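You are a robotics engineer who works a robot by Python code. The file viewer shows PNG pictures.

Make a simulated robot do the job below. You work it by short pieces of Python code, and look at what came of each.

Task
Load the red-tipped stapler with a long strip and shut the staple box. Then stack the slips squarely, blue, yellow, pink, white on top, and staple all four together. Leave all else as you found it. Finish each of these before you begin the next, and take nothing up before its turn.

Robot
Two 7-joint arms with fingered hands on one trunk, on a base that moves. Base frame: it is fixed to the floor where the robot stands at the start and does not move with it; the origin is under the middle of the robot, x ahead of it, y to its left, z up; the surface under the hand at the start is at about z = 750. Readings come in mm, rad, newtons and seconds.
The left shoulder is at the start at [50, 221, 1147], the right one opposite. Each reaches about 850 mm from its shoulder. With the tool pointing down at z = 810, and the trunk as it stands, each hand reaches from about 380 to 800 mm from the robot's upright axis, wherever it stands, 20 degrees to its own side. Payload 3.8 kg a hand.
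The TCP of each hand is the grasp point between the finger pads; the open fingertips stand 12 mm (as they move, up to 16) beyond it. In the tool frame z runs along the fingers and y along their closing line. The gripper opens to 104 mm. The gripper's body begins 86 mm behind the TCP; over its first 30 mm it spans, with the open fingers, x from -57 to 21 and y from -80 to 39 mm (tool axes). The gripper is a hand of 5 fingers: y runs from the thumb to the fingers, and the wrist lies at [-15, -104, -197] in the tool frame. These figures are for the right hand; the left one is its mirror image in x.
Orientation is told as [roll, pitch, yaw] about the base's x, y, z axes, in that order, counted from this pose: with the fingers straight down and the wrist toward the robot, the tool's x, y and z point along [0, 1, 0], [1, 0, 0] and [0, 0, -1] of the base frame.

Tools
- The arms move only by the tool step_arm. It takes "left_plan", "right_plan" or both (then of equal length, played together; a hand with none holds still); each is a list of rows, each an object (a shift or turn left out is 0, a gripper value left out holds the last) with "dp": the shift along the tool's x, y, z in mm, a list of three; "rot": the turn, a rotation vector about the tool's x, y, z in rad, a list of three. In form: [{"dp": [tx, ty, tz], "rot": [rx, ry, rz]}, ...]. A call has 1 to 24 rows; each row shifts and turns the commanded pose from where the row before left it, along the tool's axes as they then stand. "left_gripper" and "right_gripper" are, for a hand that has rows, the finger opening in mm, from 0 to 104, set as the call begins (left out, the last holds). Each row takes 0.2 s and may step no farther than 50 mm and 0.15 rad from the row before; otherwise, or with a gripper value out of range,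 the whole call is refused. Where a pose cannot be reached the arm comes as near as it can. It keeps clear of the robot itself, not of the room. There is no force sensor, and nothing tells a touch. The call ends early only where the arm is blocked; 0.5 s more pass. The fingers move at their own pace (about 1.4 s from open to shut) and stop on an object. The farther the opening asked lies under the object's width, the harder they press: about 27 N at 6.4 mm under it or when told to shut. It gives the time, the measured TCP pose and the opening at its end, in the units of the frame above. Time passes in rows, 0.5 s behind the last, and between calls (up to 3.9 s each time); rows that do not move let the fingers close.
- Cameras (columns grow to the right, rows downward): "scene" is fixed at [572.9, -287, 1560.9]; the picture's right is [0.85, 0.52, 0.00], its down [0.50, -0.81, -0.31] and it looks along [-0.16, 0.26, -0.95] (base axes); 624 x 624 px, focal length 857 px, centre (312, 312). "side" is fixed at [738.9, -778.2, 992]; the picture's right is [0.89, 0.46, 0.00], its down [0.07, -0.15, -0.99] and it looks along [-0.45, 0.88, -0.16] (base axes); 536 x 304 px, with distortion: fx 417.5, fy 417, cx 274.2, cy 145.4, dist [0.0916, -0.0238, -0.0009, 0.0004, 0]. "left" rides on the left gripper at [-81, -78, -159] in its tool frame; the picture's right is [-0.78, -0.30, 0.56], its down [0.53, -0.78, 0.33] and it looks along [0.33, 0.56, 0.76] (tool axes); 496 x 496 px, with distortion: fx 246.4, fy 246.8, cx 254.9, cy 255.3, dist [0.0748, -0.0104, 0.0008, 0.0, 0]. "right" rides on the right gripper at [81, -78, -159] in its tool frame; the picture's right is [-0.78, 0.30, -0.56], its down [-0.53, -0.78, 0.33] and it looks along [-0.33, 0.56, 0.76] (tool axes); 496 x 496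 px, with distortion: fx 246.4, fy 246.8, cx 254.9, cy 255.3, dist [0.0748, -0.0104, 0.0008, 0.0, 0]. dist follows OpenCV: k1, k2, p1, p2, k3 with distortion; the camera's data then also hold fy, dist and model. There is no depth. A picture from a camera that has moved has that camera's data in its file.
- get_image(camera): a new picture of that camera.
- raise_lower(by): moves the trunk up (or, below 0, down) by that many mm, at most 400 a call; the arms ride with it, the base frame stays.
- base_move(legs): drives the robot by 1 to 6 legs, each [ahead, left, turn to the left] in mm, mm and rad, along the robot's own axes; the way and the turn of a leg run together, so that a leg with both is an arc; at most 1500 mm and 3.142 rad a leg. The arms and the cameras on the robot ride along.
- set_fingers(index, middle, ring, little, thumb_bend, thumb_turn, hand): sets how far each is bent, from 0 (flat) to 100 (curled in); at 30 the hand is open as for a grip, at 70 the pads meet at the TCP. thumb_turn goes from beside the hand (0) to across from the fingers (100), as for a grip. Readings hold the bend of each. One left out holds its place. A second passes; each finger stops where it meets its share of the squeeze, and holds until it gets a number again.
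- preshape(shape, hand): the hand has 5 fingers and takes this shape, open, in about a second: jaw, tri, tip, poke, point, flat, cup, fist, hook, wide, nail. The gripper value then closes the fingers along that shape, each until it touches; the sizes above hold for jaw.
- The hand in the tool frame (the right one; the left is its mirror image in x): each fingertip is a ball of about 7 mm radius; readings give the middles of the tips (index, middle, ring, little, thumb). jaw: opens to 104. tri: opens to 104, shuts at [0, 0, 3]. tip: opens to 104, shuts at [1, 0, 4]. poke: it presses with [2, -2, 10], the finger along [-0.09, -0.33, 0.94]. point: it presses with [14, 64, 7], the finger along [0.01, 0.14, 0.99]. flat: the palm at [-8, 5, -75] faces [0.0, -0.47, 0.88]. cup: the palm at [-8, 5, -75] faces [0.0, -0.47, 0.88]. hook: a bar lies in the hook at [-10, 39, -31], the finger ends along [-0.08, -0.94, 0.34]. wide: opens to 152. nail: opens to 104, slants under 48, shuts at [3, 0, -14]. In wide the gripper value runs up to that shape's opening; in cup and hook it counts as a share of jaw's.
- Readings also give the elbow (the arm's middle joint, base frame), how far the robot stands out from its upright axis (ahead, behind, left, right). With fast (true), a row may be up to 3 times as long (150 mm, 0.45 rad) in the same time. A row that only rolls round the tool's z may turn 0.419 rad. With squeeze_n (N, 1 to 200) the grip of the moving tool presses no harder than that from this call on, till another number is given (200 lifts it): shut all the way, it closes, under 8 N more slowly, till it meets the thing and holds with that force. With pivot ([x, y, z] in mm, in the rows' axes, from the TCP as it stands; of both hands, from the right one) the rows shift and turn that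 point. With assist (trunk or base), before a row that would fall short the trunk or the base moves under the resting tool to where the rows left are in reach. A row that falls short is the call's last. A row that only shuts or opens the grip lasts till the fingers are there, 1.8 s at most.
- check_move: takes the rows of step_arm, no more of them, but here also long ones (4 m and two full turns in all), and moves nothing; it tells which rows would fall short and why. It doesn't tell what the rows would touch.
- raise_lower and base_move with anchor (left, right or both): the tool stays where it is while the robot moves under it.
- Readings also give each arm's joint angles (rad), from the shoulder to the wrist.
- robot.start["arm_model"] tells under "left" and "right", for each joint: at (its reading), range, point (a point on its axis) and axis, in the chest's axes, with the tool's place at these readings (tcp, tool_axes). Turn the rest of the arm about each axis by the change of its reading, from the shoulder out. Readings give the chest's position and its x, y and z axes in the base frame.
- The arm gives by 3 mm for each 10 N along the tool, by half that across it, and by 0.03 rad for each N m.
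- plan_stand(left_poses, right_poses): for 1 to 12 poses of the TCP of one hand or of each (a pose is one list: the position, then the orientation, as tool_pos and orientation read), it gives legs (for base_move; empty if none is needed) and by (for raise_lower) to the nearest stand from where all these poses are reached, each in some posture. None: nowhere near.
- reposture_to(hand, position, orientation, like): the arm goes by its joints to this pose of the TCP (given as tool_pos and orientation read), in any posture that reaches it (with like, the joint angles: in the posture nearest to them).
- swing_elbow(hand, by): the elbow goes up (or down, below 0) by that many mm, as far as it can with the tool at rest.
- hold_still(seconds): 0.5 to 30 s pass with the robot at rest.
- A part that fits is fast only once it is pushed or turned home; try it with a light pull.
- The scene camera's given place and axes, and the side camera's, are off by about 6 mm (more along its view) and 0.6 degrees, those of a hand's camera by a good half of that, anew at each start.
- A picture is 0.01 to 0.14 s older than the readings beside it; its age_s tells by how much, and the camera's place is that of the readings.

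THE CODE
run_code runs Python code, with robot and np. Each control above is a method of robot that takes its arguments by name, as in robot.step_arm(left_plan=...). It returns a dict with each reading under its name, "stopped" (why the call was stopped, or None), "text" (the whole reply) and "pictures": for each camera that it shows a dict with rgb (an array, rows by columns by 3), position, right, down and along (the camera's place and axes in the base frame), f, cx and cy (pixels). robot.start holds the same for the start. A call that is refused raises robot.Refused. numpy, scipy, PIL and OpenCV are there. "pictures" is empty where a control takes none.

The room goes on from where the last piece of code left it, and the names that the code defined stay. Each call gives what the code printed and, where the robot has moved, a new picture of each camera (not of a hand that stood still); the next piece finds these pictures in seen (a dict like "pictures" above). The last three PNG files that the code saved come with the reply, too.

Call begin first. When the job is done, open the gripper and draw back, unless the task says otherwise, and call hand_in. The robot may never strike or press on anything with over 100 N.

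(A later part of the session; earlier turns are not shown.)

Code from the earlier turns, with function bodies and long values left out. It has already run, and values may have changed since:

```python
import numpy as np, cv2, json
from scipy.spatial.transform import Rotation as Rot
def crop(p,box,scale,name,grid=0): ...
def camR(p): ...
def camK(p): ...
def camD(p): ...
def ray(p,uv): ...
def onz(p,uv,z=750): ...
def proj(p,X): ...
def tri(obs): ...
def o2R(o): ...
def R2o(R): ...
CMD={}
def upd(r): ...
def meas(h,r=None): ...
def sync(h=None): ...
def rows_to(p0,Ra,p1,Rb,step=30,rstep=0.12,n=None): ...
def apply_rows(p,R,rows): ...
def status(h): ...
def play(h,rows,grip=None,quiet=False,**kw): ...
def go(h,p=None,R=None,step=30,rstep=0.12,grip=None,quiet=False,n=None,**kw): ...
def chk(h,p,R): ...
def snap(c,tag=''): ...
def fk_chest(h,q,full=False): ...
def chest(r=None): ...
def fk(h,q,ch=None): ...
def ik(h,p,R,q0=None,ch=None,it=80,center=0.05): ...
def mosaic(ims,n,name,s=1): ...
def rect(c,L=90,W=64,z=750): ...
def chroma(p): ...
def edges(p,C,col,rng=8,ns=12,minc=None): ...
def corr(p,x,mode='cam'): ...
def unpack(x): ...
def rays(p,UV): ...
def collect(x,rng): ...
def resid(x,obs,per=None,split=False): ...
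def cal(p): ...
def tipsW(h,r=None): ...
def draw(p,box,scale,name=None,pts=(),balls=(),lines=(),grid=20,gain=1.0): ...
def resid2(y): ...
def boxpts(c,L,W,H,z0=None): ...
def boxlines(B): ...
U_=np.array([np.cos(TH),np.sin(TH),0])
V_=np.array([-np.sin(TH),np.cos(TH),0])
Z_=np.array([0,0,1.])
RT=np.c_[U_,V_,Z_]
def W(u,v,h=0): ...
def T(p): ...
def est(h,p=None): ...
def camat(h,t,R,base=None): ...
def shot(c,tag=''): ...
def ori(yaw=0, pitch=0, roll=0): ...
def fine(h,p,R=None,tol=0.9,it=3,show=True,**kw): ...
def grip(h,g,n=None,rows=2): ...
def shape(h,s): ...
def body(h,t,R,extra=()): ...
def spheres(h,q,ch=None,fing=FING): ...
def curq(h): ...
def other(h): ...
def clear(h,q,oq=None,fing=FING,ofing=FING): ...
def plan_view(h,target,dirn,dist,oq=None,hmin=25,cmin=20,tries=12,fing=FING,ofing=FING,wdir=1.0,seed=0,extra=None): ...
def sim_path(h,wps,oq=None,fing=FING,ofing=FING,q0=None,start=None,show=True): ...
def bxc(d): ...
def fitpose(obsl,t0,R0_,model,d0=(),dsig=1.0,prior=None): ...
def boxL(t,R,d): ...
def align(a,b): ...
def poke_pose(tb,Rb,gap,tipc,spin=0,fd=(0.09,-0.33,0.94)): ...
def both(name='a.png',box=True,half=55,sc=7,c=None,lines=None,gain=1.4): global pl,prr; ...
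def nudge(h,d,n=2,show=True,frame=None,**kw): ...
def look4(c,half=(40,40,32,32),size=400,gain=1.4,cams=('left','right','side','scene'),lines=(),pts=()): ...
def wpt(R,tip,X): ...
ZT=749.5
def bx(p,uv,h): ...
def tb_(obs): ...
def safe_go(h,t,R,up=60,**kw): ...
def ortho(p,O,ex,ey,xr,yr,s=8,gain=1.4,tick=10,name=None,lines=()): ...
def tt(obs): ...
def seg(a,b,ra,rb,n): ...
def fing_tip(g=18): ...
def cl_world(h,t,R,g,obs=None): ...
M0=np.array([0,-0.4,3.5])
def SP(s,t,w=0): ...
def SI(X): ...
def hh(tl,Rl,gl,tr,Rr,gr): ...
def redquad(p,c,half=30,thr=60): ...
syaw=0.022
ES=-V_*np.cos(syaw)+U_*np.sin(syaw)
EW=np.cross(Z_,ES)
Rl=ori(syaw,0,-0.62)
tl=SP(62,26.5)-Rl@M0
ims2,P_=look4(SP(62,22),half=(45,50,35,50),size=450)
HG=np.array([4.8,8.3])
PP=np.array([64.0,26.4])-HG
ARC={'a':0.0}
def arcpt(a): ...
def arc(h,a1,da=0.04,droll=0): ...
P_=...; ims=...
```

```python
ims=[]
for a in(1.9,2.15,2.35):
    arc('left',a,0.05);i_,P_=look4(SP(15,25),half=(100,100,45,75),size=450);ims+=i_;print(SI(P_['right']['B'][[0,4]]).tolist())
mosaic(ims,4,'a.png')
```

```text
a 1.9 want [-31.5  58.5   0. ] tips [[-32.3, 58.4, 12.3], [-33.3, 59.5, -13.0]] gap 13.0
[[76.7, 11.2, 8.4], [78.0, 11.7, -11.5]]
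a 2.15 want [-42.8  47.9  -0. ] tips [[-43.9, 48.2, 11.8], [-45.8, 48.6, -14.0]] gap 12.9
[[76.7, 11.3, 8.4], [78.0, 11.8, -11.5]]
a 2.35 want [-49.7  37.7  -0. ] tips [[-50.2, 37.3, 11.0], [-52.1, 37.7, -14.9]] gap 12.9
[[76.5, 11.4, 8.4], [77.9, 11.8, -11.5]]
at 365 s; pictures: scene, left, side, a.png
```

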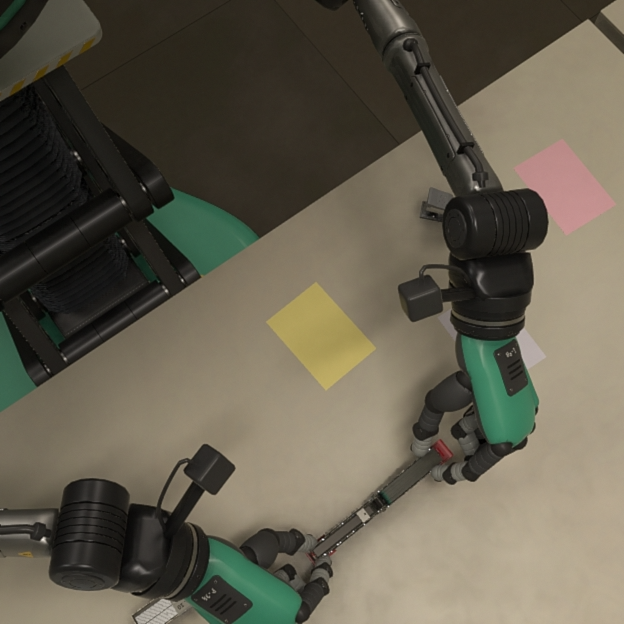

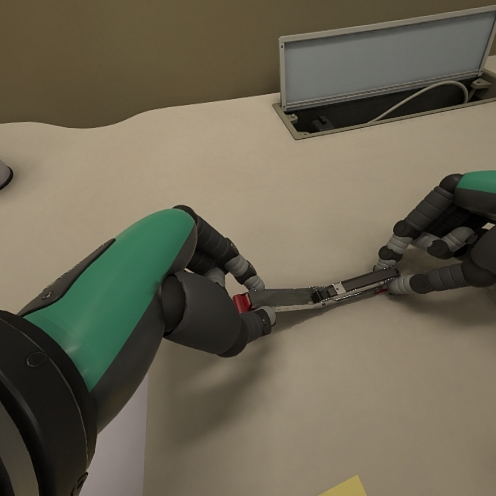

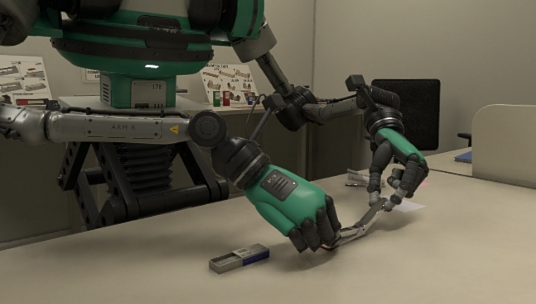

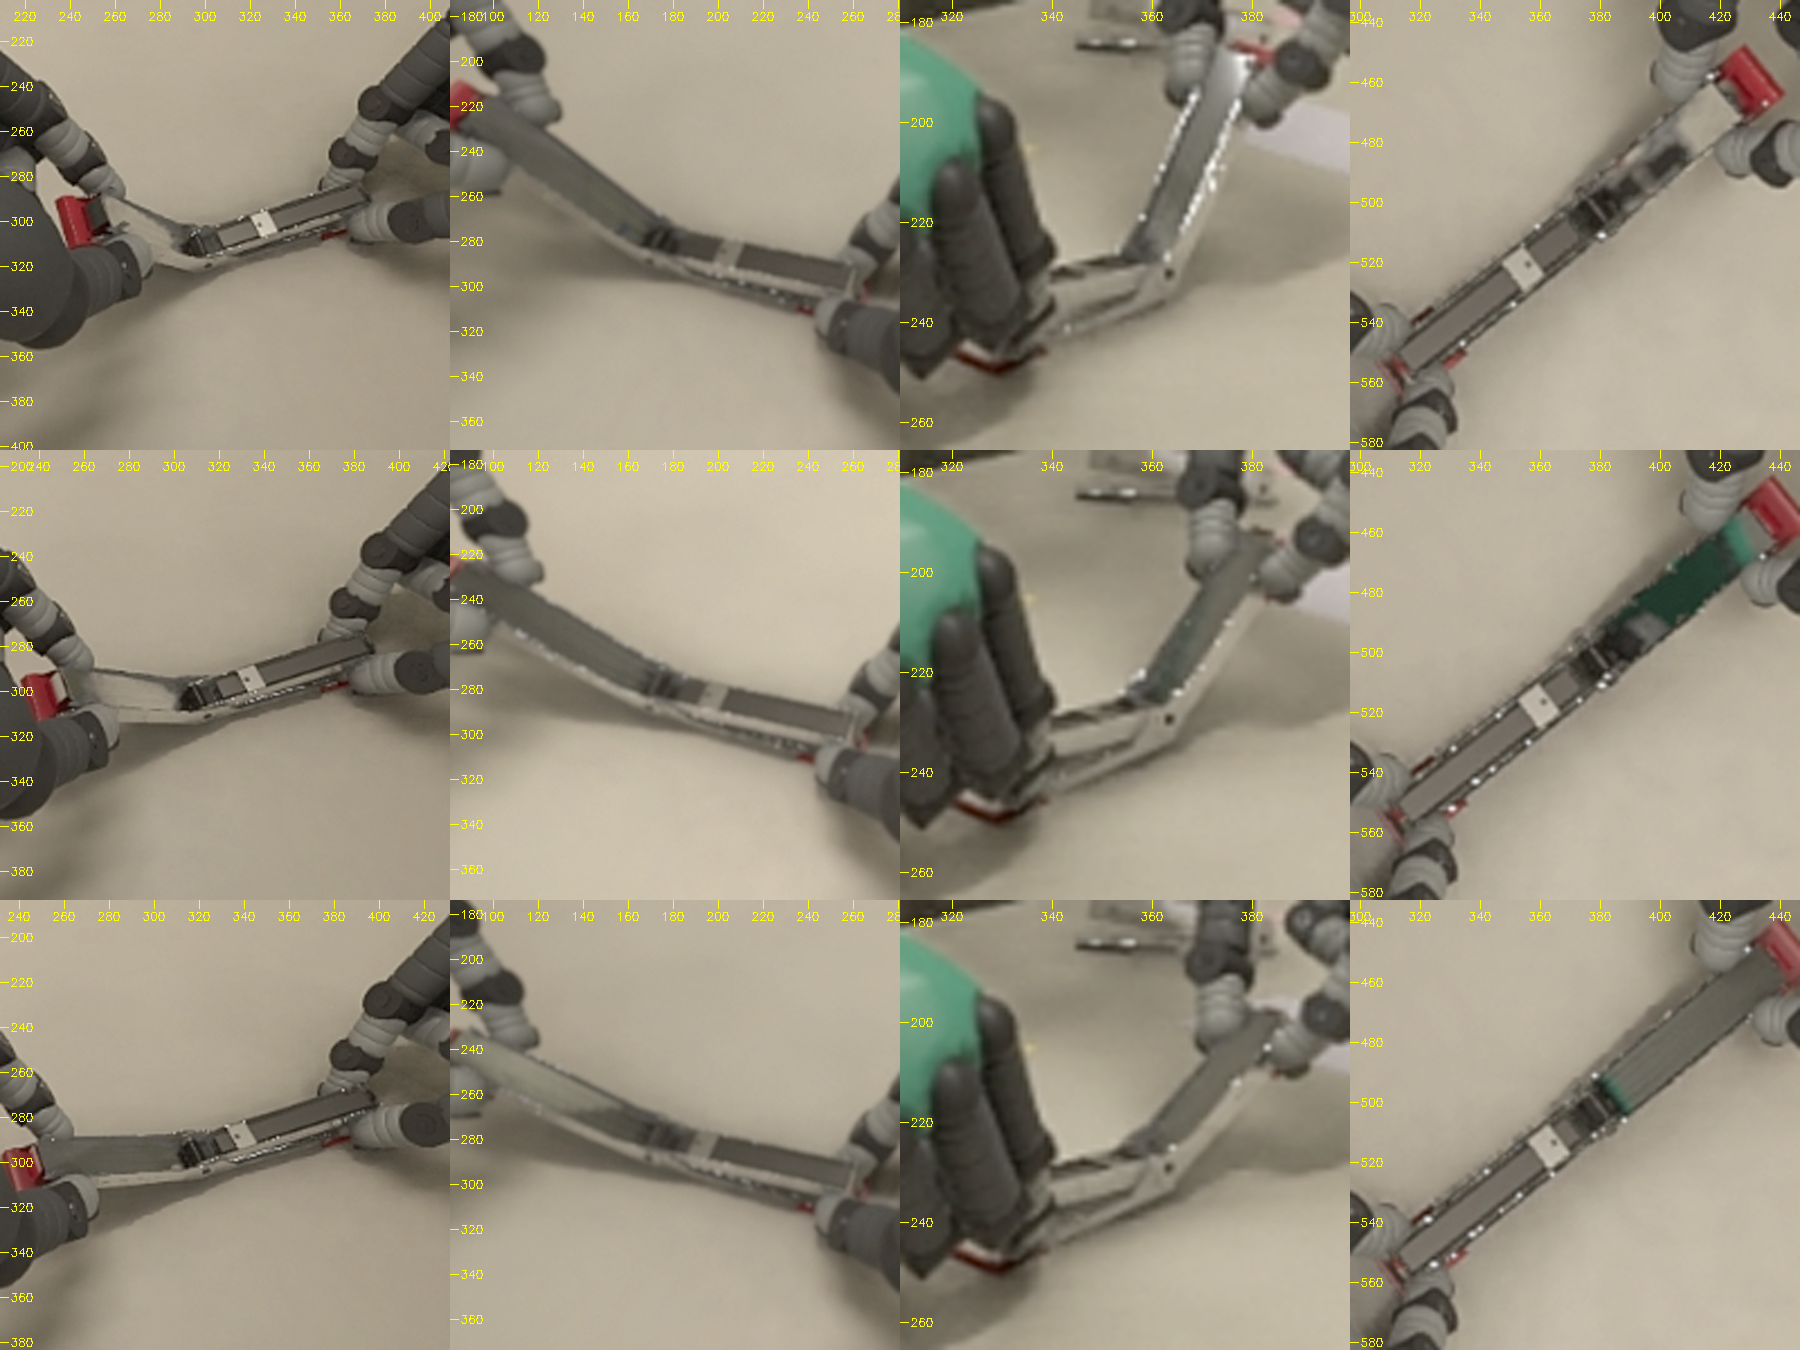

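```python
ims=[]
for a in(2.5,2.62,2.72):
    arc('left',a,0.04);i_,P_=look4(SP(10,20),half=(110,110,45,85),size=450);ims+=i_;print(SI(P_['right']['B'][[0,4]]).tolist(), SI(onz(P_['scene'],(0,0),ZT)))
mosaic(ims,4,'a.png')
```

```text
a 2.5 want [-53.5  29.2   0. ] tips [[-55.0, 29.4, 11.0], [-57.0, 29.8, -14.8]] gap 12.9
[[74.9, 11.3, 8.8], [76.5, 12.1, -10.6]] [  -7.3    0.  -694.2]
a 2.62 want [-55.5  22.1   0. ] tips [[-55.1, 25.3, 10.9], [-54.9, 26.3, -14.4]] gap 13.3
[[75.1, 11.3, 7.7], [76.7, 13.4, -11.3]] [  -7.3    0.  -694.2]
a 2.72 want [-56.6  16.   -0. ] tips [[-55.9, 22.3, 12.3], [-55.7, 23.7, -13.7]] gap 14.4
[[74.4, 13.2, 7.3], [76.0, 15.2, -11.7]] [  -7.3    0.  -694.2]
at 369 s; pictures: scene, left, side, a.png
```

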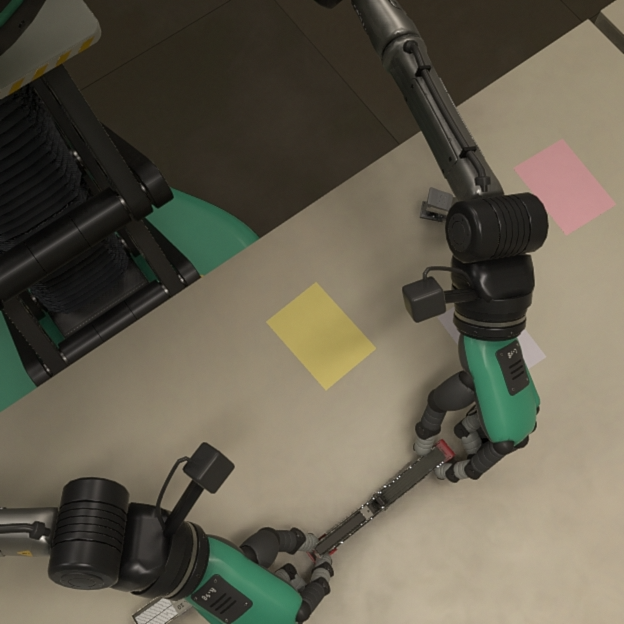

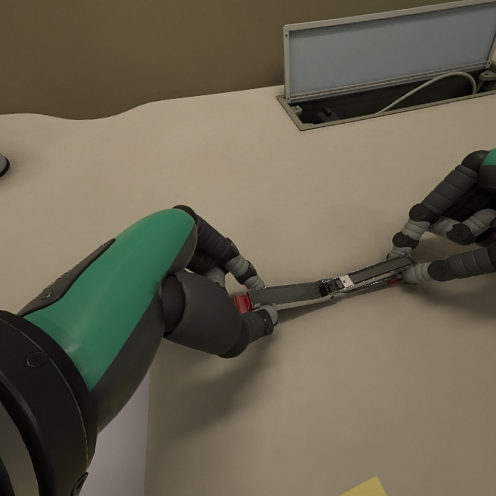

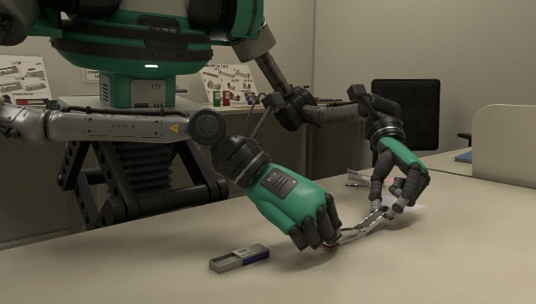

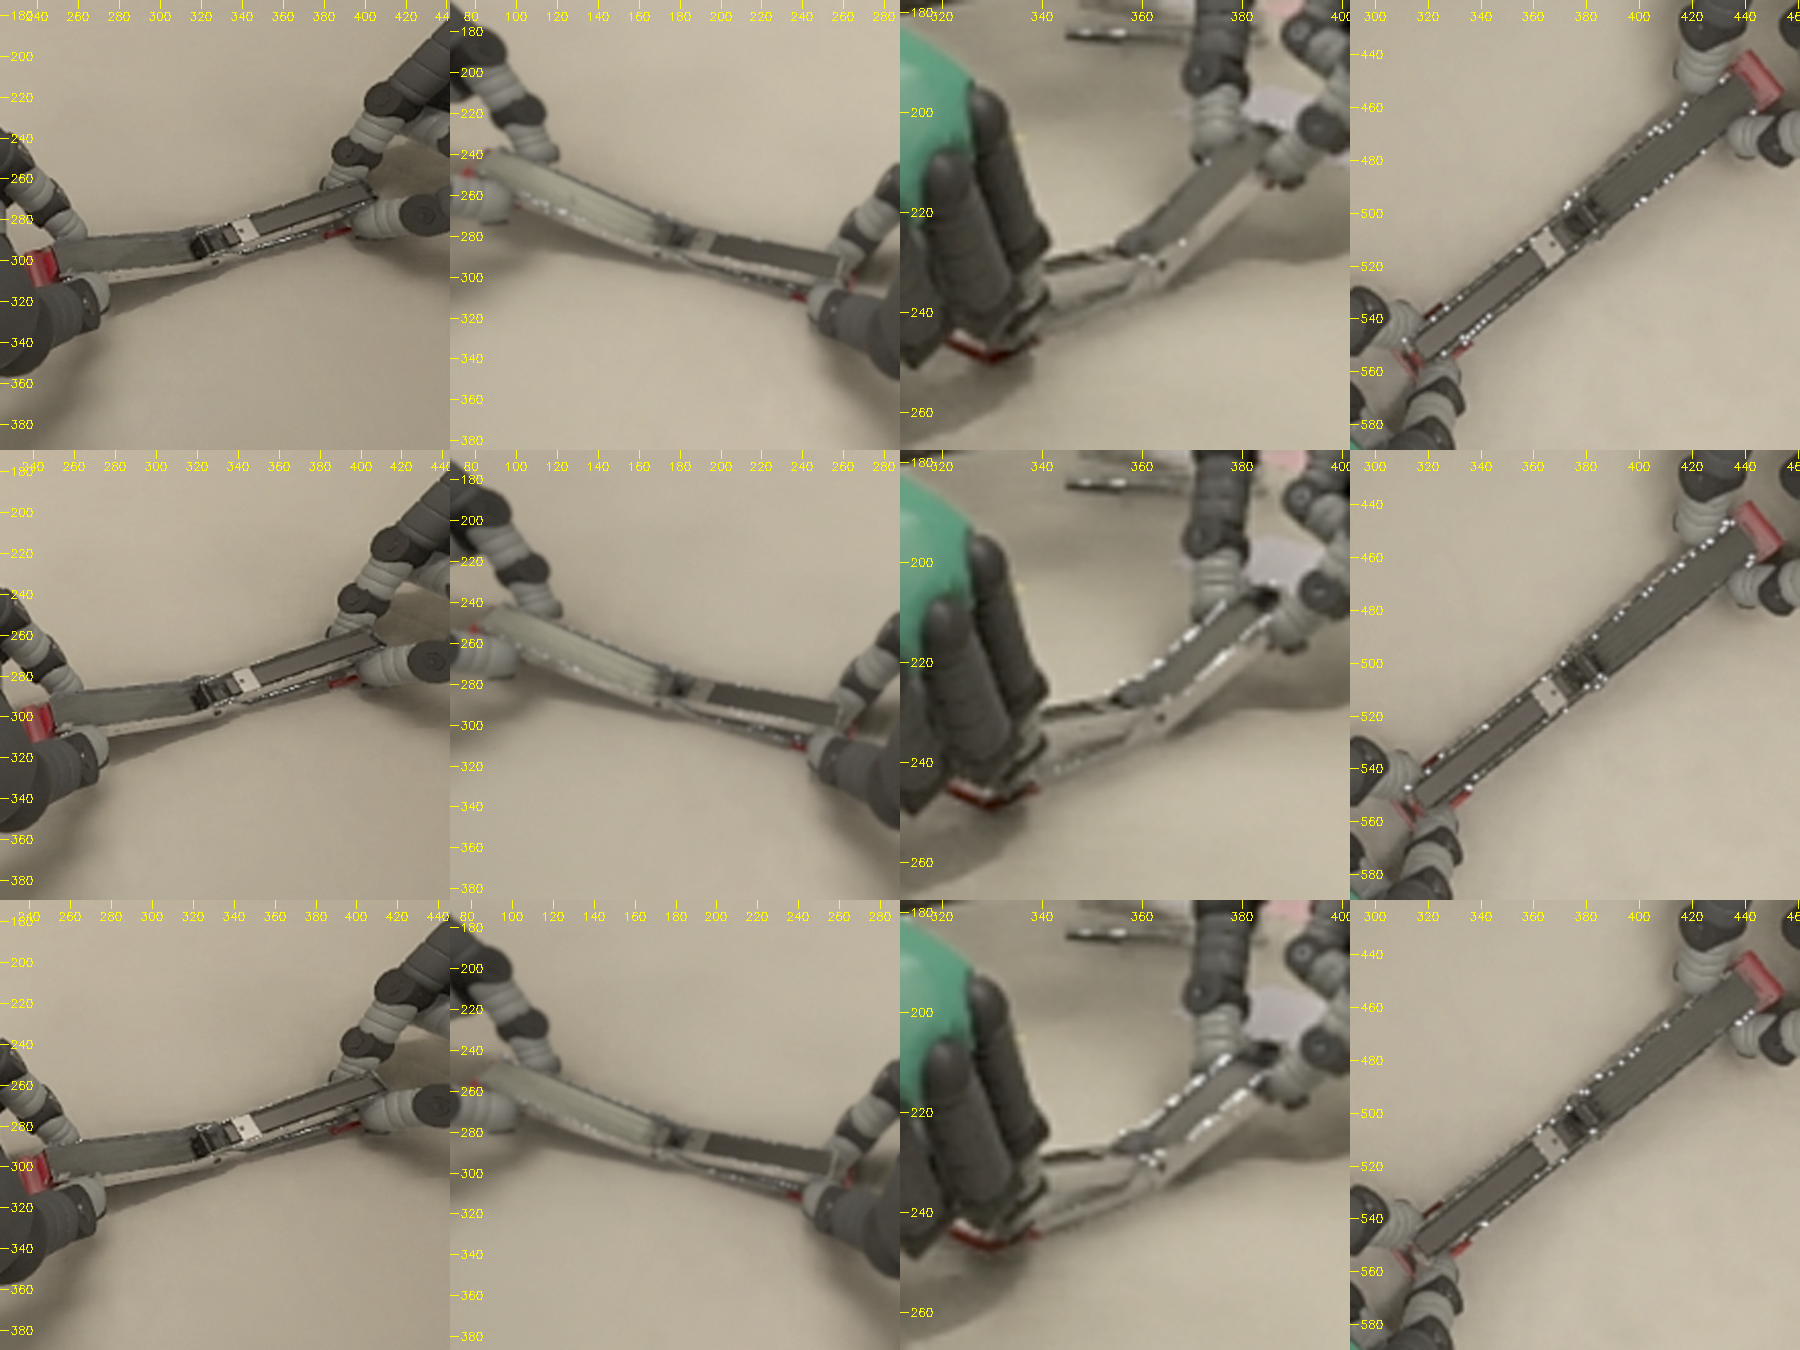

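```python
arc('left',2.46,0.04)
grip('left',32,rows=6)
ims1,P_=look4(SP(10,20),half=(110,110,45,85),size=450)
go('left',CMD['left'][0]+Z_*25-ES*25,step=10,quiet=True)
grip('right',32,5,rows=8)
ims2,P_=look4(SP(10,20),half=(110,110,45,85),size=450);mosaic(ims1+ims2,4,'a.png')
```

```text
a 2.46 want [-52.6  31.5   0. ] tips [[-54.2, 32.7, 13.3], [-55.8, 34.7, -12.6]] gap 14.2
left gap 33.2 tips [[0.1, 24.2, 3.8], [8.1, -4.1, -47.7], [25.3, -7.4, -54.7], [35.5, -8.5, -62.4], [0.7, -22.4, 3.0]] bend [57.0, 93.0, 95.0, 96.0, 57.0, 100.0]
right gap 34.2 tips [[-0.2, 23.7, 3.5], [-8.1, -3.7, -48.0], [-25.4, -6.8, -56.2], [-36.2, -9.4, -62.1], [1.2, -24.9, 4.5]] bend [57.0, 93.0, 95.0, 96.0, 58.0, 100.0]
at 377 s; pictures: scene, right, left, side, a.png
```

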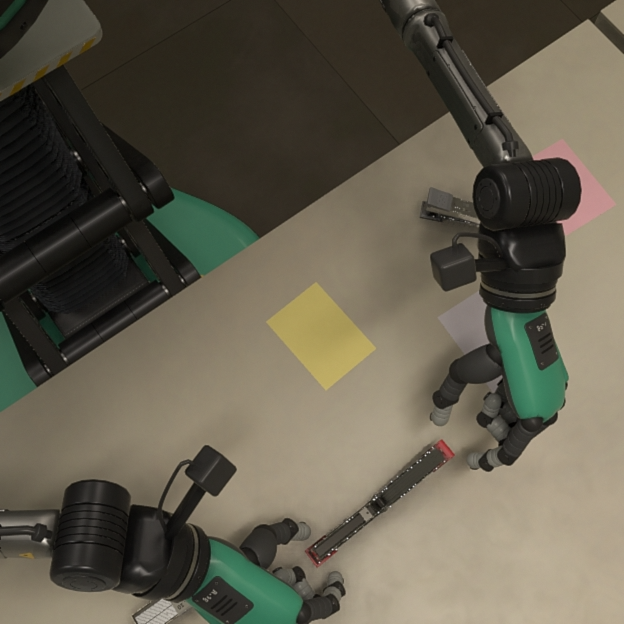

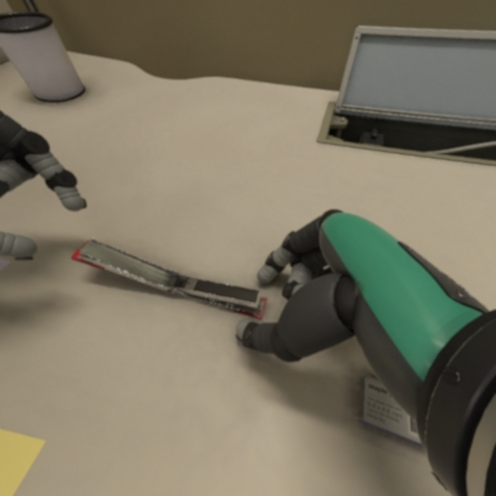

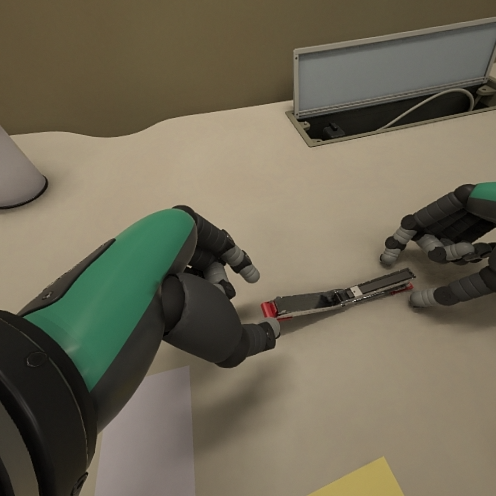

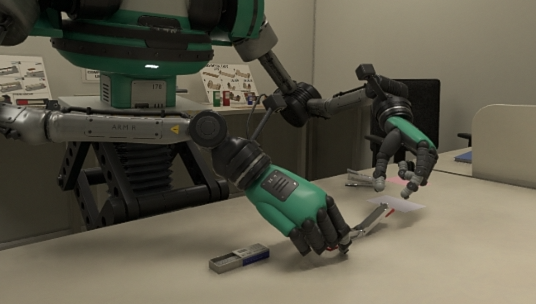

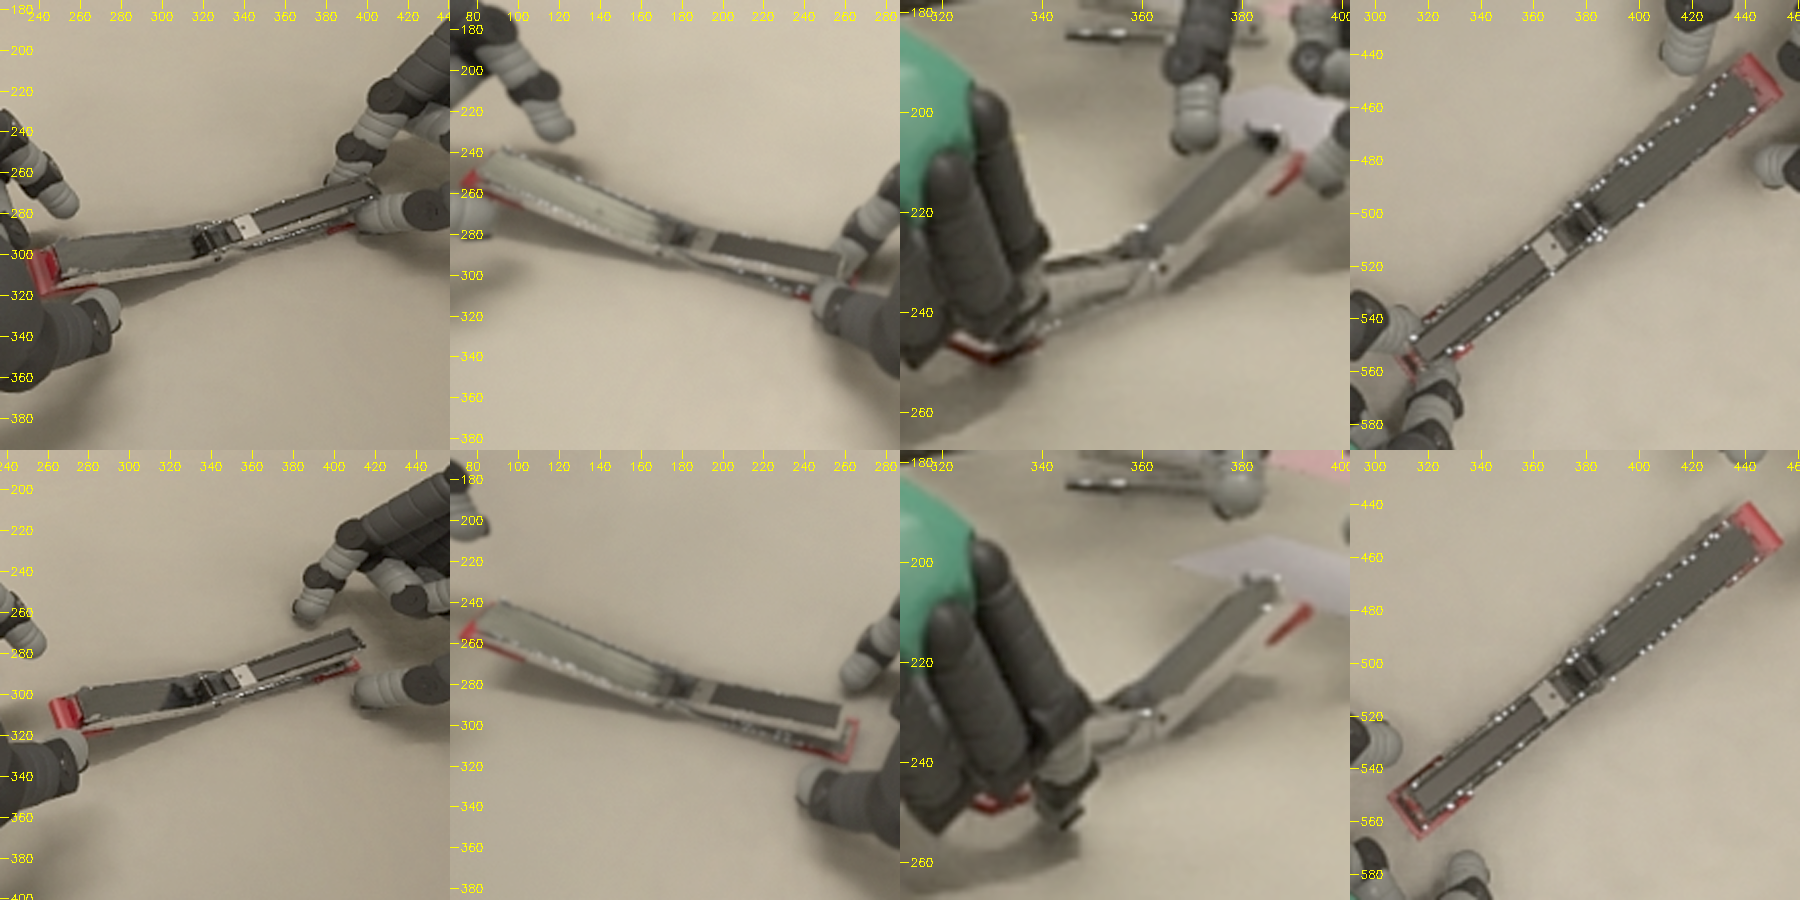

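```python
go('right',CMD['right'][0]+ES*25+Z_*15,step=8,quiet=True);go('right',CMD['right'][0]+Z_*60,step=20,quiet=True)
go('right',W(540,-300,130),ori(0,0,0.2),quiet=True);grip('right',34,200)
go('left',CMD['left'][0]+Z_*50,quiet=True);grip('left',12,200)
def obs_all(): return np.array([np.r_[SP(s,t),18] for s,t in((70,12),(45,10),(20,8),(0,8),(-25,18),(-50,28),(-70,32))]+[np.r_[W(565,v,5),18] for v in(-110,-140,-170)]+[np.r_[W(u,v,15),30] for u,v in((401,273),(430,300),(460,328))])
MV=[]
for d,nm in zip([(0,0,1),(-0.45,-0.6,0.8)],'ab'):
    t,R,_=plan_view('left',SP(62,17),RT@np.array(d),135,hmin=22,cmin=25,tries=8,extra=obs_all(),wdir=0.8)
    safe_go('left',t+Z_*3,R,up=70);p=shot('left');MV.append(p)
    uv=proj(p,SP(55,17));draw(p,(uv[0]-110,uv[1]-110,uv[0]+110,uv[1]+110),5.5,nm+'.png',gain=1.5)
```

```text
right gap 35.8 tips [[0.6, 23.6, 4.3], [-7.5, -3.5, -47.1], [-25.4, -6.8, -56.2], [-36.2, -9.4, -62.1], [0.4, -25.0, 2.6]] bend [56.0, 93.0, 95.0, 96.0, 56.0, 100.0]
left gap 9.7 tips [[-1.4, 11.7, 4.0], [8.3, -4.0, -47.3], [24.9, -6.8, -55.5], [35.5, -8.5, -62.4], [-0.5, -14.1, 3.1]] bend [65.0, 93.0, 95.0, 96.0, 66.0, 100.0]
view cost 0.91 tcp [721.877  24.246  33.592] ori [-0.052 -0.244 -0.337] dist 154 ang 0.14 ab [0.68 0.68] clear 57 h 22 q [ 0.84  0.42 -0.84  1.36  0.5  -0.76  0.4 ]
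path ikerr 0.0 margin 0.64 clear 233 h 25
view cost 0.03 tcp [687.43   38.031  34.762] ori [ 0.804  0.467 -0.588] dist 135 ang 0.00 ab [0.44 0.04] clear 45 h 22 q [ 1.16  0.14 -1.29  1.11  0.3  -1.42 -0.04]
path ikerr 0.0 margin 0.45 clear 167 h 25
at 394 s; pictures: scene, right, left, side, a.png, b.png
```

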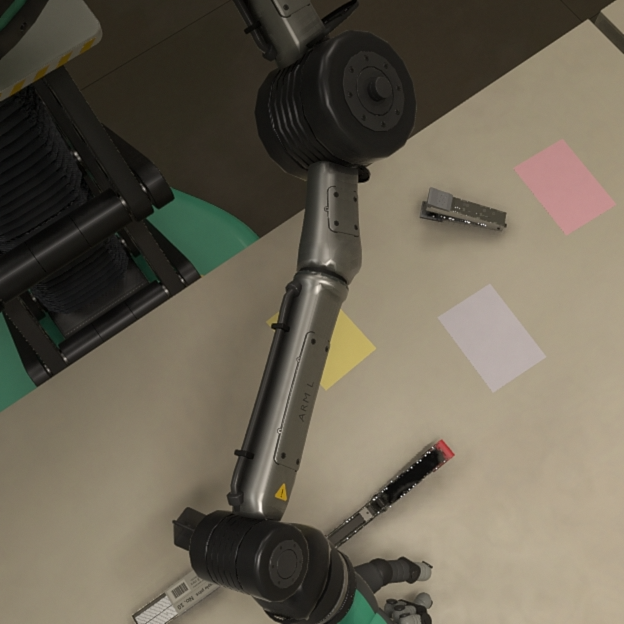

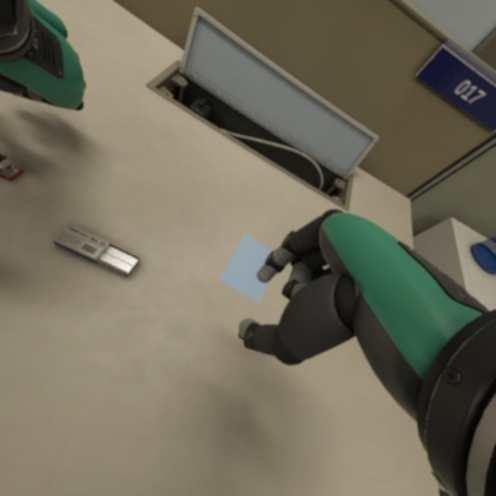

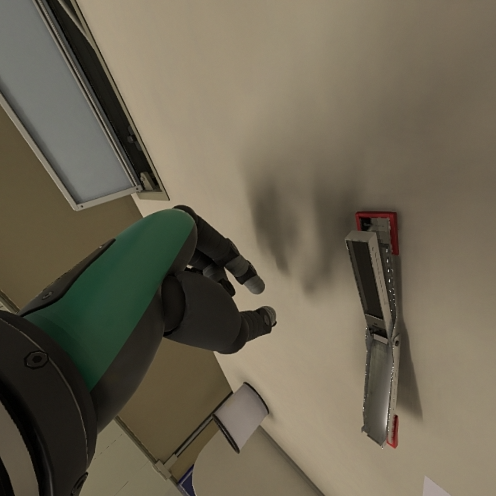

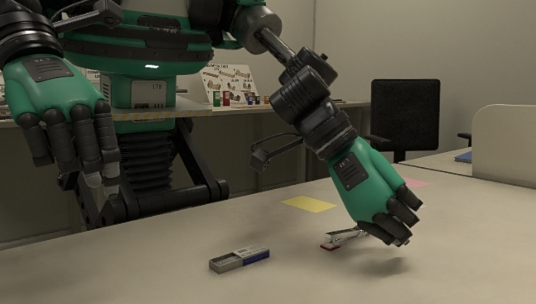

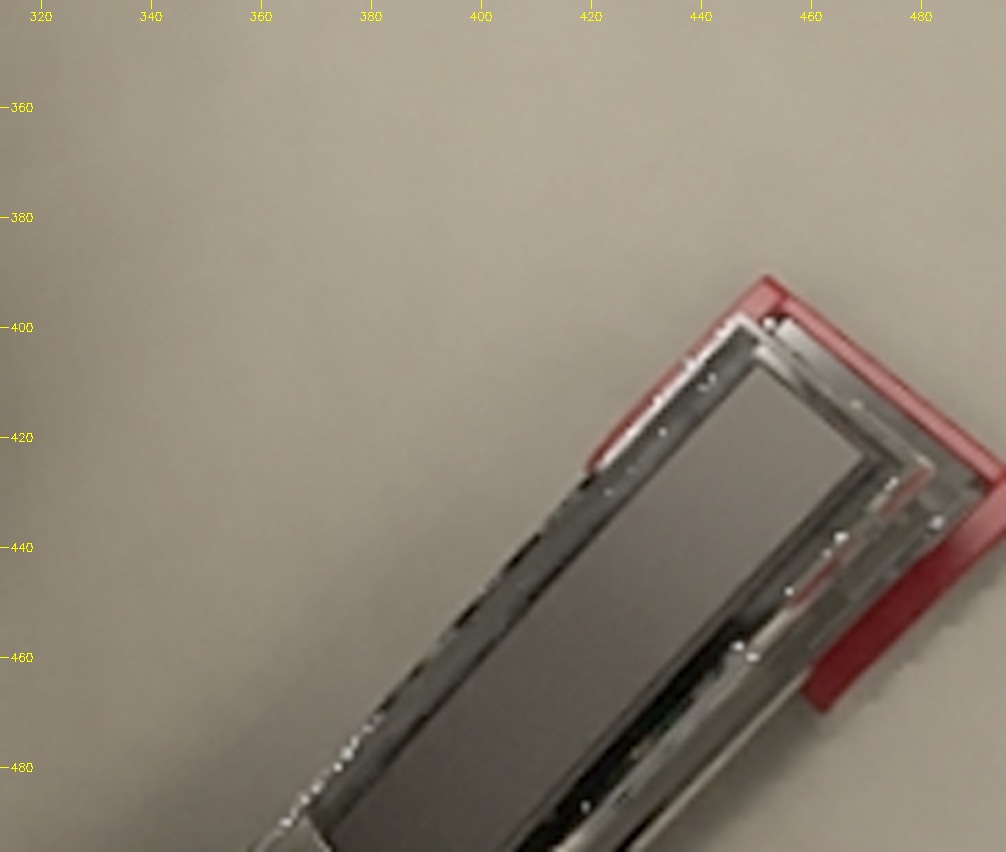

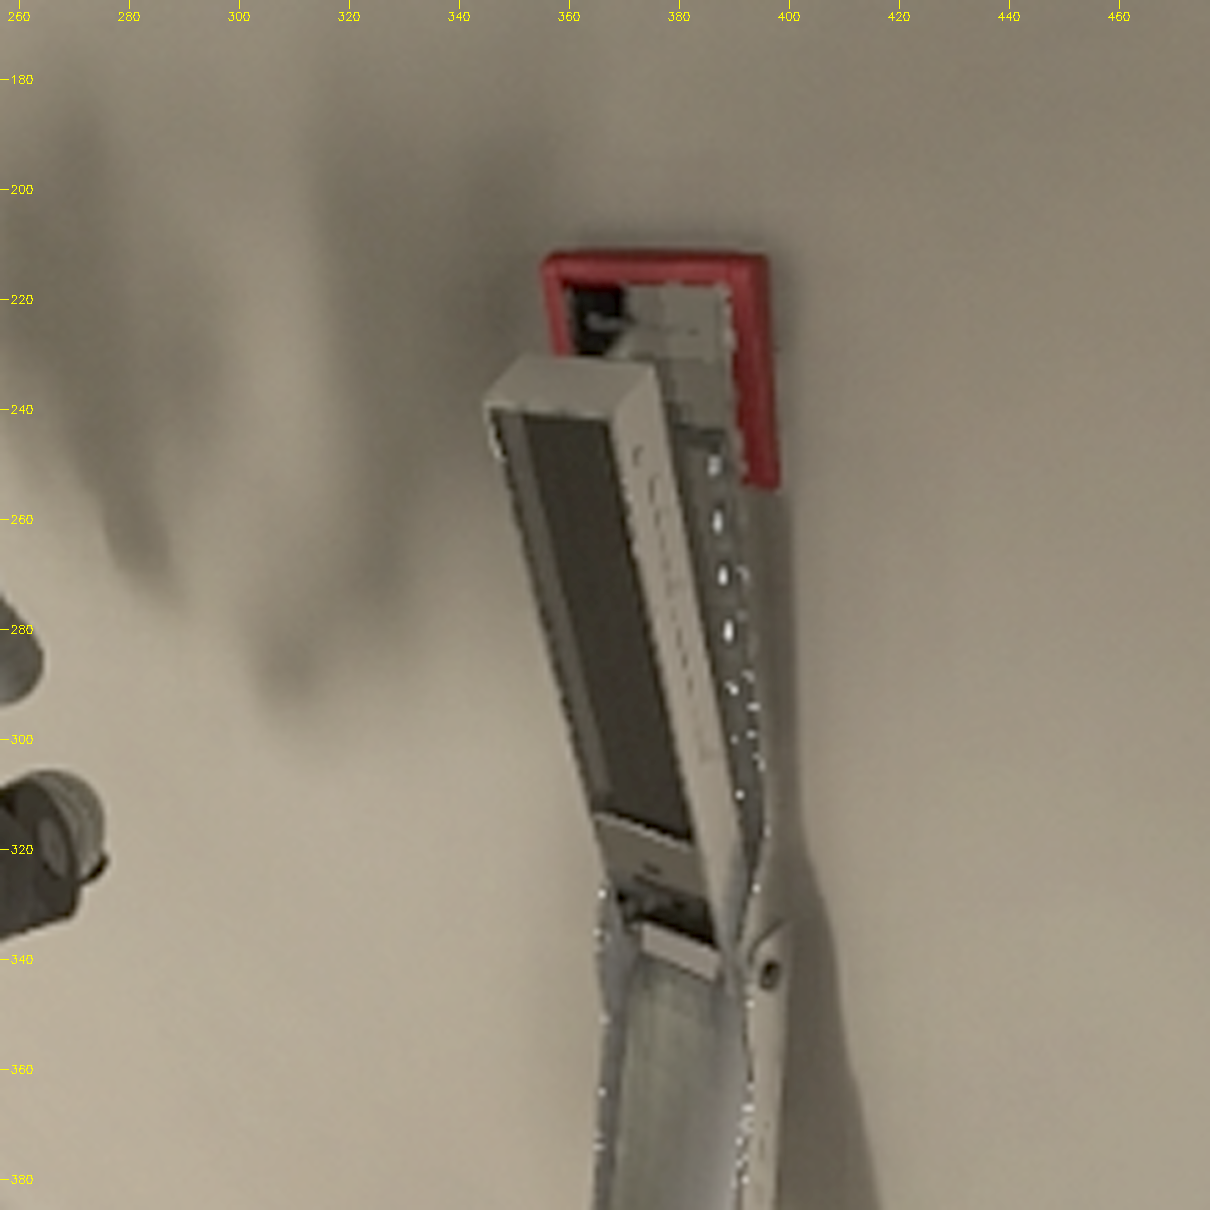

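```python
go('left',CMD['left'][0]+Z_*80,step=15,quiet=True)
go('left',W(570,-60,110),ori(0,0,-0.1),quiet=True);grip('left',42,200)
go('right',W(540,-320,130),ori(0,0,0.3),quiet=True)
ims,P_=look4(W(566,-140,6),half=(70,55,40,55),size=700,gain=1.2);mosaic(ims,2,'a.png')
```

```text
left gap 39.1 tips [[-1.0, 27.5, 3.7], [8.3, -4.0, -47.3], [24.9, -6.8, -55.5], [35.5, -8.5, -62.4], [-0.2, -28.7, 3.1]] bend [53.0, 93.0, 95.0, 96.0, 55.0, 100.0]
at 400 s; pictures: scene, right, left, side, a.png
```

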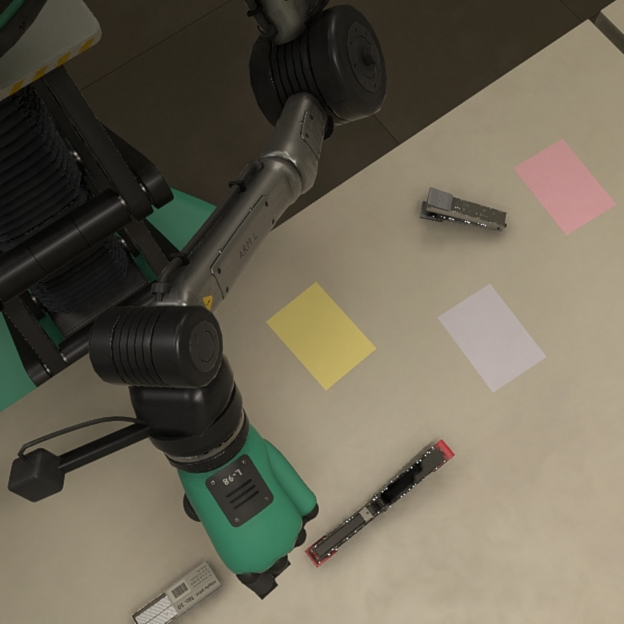

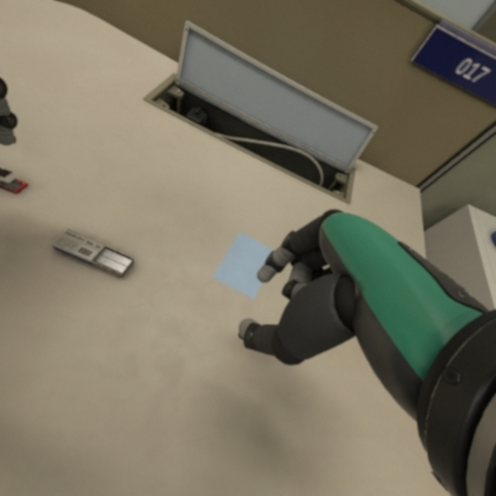

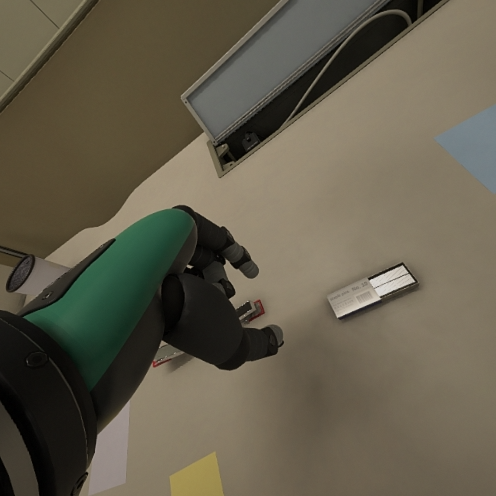

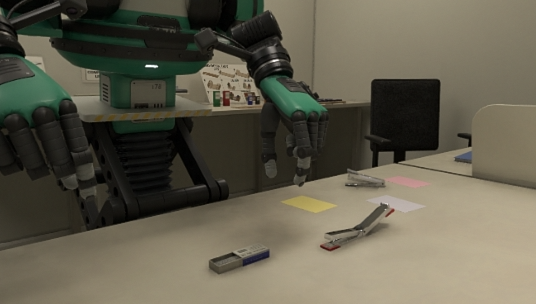

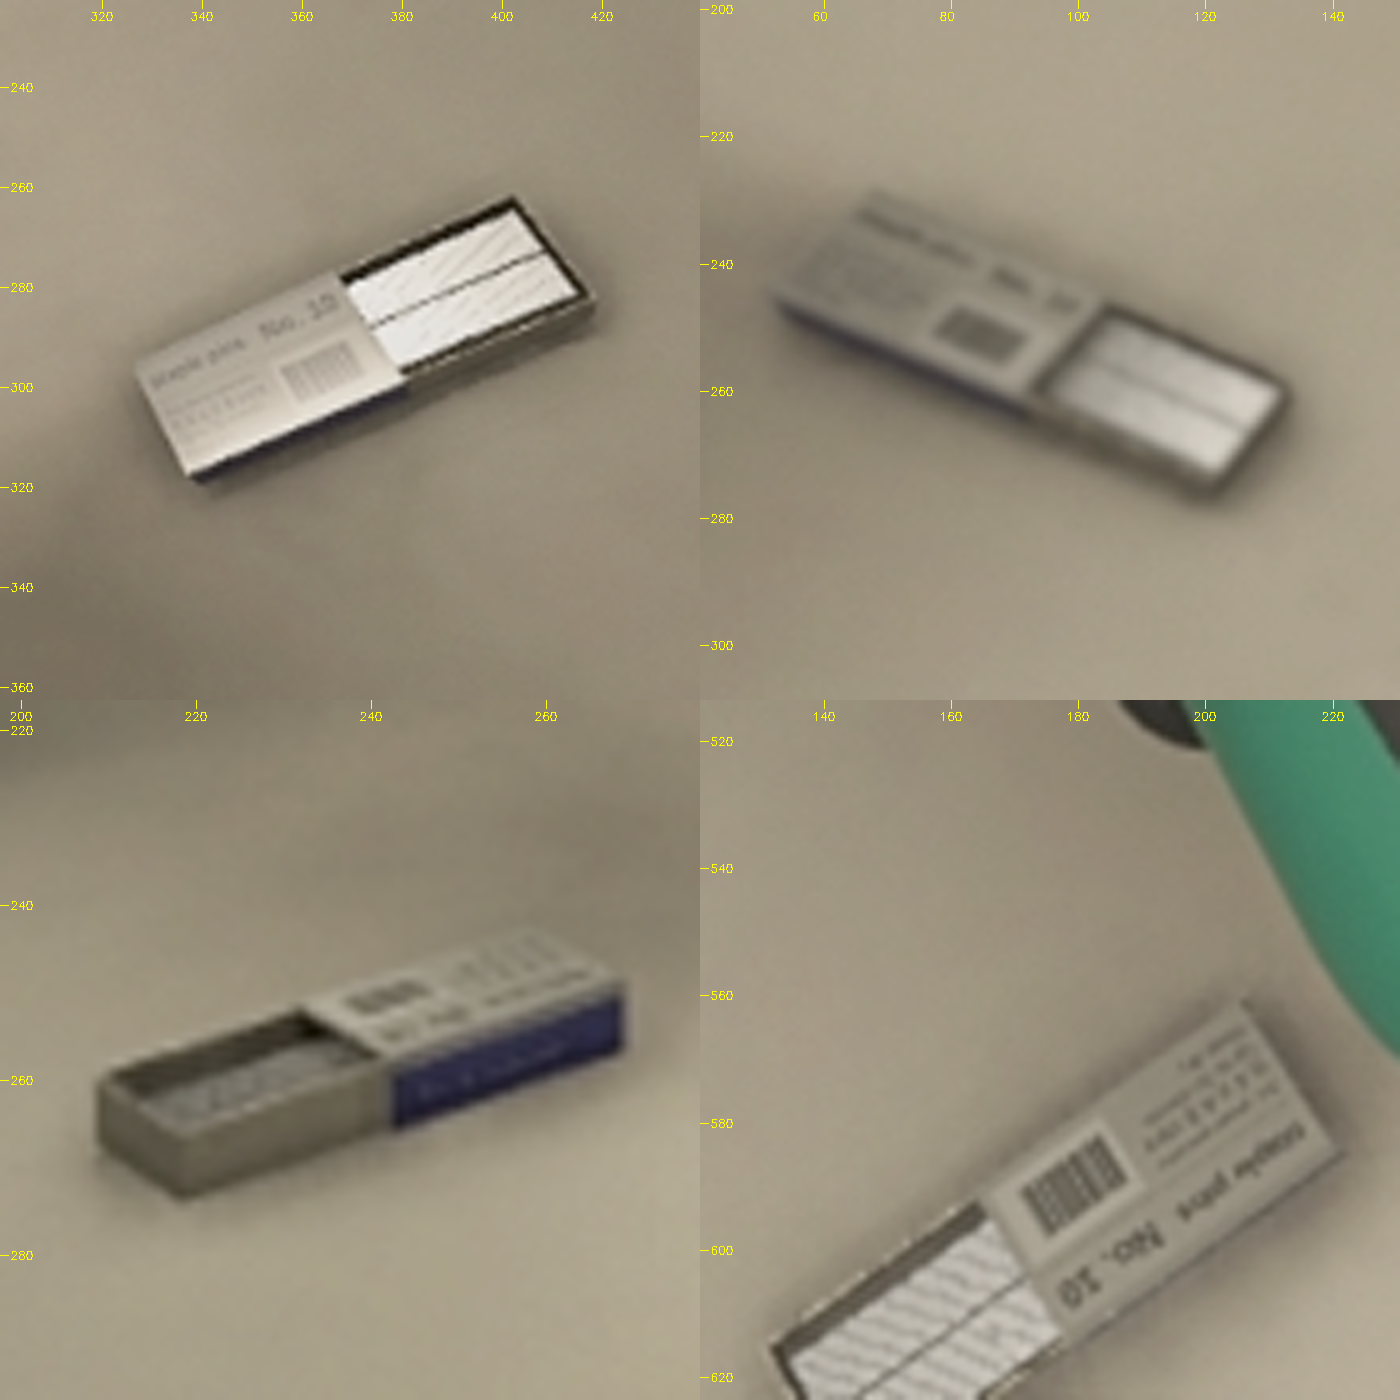

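```python
def bxt(d):
    M=bxc((44,24.3,11.5))
    for j in(-1,1):
        M['t',j,-1]=np.array([-22-d[0],j*11.6,-4.7]);M['t',j,1]=np.array([-22-d[0],j*11.6,5.3])
    return M
def boxT(t,R,ext):
    M=bxt([ext]);g=lambda k:t+R@M[k];Ls=boxL(t,R,(44,24.3,11.5))
    Ls.append(np.array([g(('t',-1,-1)),g(('t',1,-1)),g(('t',1,1)),g(('t',-1,1)),g(('t',-1,-1))]))
    for j in(-1,1):
        for k in(-1,1): Ls.append(np.array([g(('t',j,k)),g(('t',j,k))+R[:,0]*ext]))
    return Ls
L_,R_,S_,C_=[P_[c] for c in('left','right','side','scene')]
ob=[(L_,(1,1,-1),(326.3,295.5),1),(L_,(1,-1,-1),(337.3,317.5),1),(L_,(-1,-1,-1),(380.5,298.5),1),(L_,(-1,1,-1),(366.5,276),1),(L_,('t',1,-1),(402.5,261),1),(L_,('t',-1,-1),(418.5,281.5),1),
(R_,(1,-1,-1),(52,246),.6),(R_,(1,1,-1),(67.5,228),.4),(R_,('t',1,-1),(133.5,260.5),.6),
(S_,(1,1,-1),(269,249),1),(S_,(1,1,1),(269,256.5),1),(S_,(-1,1,1),(242.3,266),1),(S_,('t',-1,-1),(208.5,260),1),(S_,('t',1,1),(218.5,273.7),1),
(C_,(1,-1,-1),(205.5,559.5),1),(C_,(1,1,-1),(221.5,584.5),1),(C_,('t',-1,-1),(131,615.5),1)]
tb,Rb,ex=fitpose(ob,W(566,-122,5.75),ori(),bxt,(35.,),2,prior=np.array([20,20,20,.002,.002,1]));EXT=ex[0]
byaw=R2o(RT.T@Rb)[2];print(T(tb),byaw)
def rotU(a): return Rot.from_rotvec(U_*a).as_matrix()
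def fing_tri(g=24):
    F=fing_tip(g);return np.r_[F,[np.r_[f[0]+dx,f[1:]] for f in F[4:10] for dx in(8.5,-9)]]
BP=W(570,-70,200)
def boxat(tilt,c=None): return (BP if c is None else c),rotU(-tilt)@ori()
def left_pick_pose(t,R): Rl=R@Rot.from_rotvec([0,0,0]).as_matrix();return t+R@np.array([-17,0,-3.3])-Rl@M0,Rl
def right_take_pose(t,R,dev=0.17):
    Rr=R@np.diag([-1,1,-1.])@Rot.from_rotvec([0,-dev,0]).as_matrix();return t+R@np.array([8,0,0.])-Rr@M0,Rr
tl,Rl=left_pick_pose(tb,Rb);t1,R1=boxat(np.radians(75));tl1,Rl1=left_pick_pose(t1,R1);tr1,Rr1=right_take_pose(t1,R1)
print(R2o(RT.T@Rl1),R2o(RT.T@Rr1))
ql,_=sim_path('left',[(tl+Z_*40,Rl),(tl,Rl),(tl+Z_*80,Rl),(tl1,Rl1)])
qr,_=sim_path('right',[(tr1-Rr1[:,2]*70,Rr1),(tr1,Rr1)],oq=ql)
t2,R2=boxat(np.radians(103));tr2,Rr2=right_take_pose(t2,R2)
sim_path('right',[(tr2,Rr2)],oq=ql,q0=qr,start=(tr1,Rr1))
```

```text
res [-0.4  0.6 -0.4  0.1 -0.2 -0.1 -0.3  0.8 -0.5  0.  -0.1  0.1  0.2 -1.5  0.6 -0.   0.5 -2.  -0.5 -0.3 -0.6  0.4 -0.9  0.4 -0.8 -0.2 -0.8  0.4  0.2  1.  -0.7
 -0.7  0.1 -0.2] dims [34.684]
[ 568.08  -122.433    5.967] -0.014486528968154482
[-1.309  0.     0.   ] [1.663 0.    0.   ]
  leg: ikerr 0.0 0.000 margin 0.42 clear 72 h 41 [ 0.81  0.05 -1.05  1.58  0.05 -1.55  1.04]
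  leg: ikerr 0.0 0.000 margin 0.46 clear 71 h 1 [ 0.78  0.06 -1.1   1.51  0.03 -1.45  1.08]
  leg: ikerr 0.0 0.000 margin 0.37 clear 43 h 27 [ 0.9   0.06 -1.06  1.64  0.13 -1.63  1.06]
  leg: ikerr 0.0 0.000 margin 0.44 clear 58 h 93 [ 0.44  0.59 -0.54  2.03  1.04 -0.57  1.09]
  leg: ikerr 0.0 0.000 margin 0.39 clear 56 h 88 [ 0.13  0.57 -0.22  1.81  2.13 -0.61  0.1 ]
  leg: ikerr 0.0 0.000 margin 0.67 clear -0 h 72 [ 0.19  0.45 -0.33  1.85  1.89 -0.51  0.25]
  leg: ikerr 0.0 0.000 margin 0.47 clear -1 h 89 [ 0.43  0.76 -0.53  2.04  1.11 -0.59  1.04]
at 400 s; pictures: none, as the robot has not moved
```

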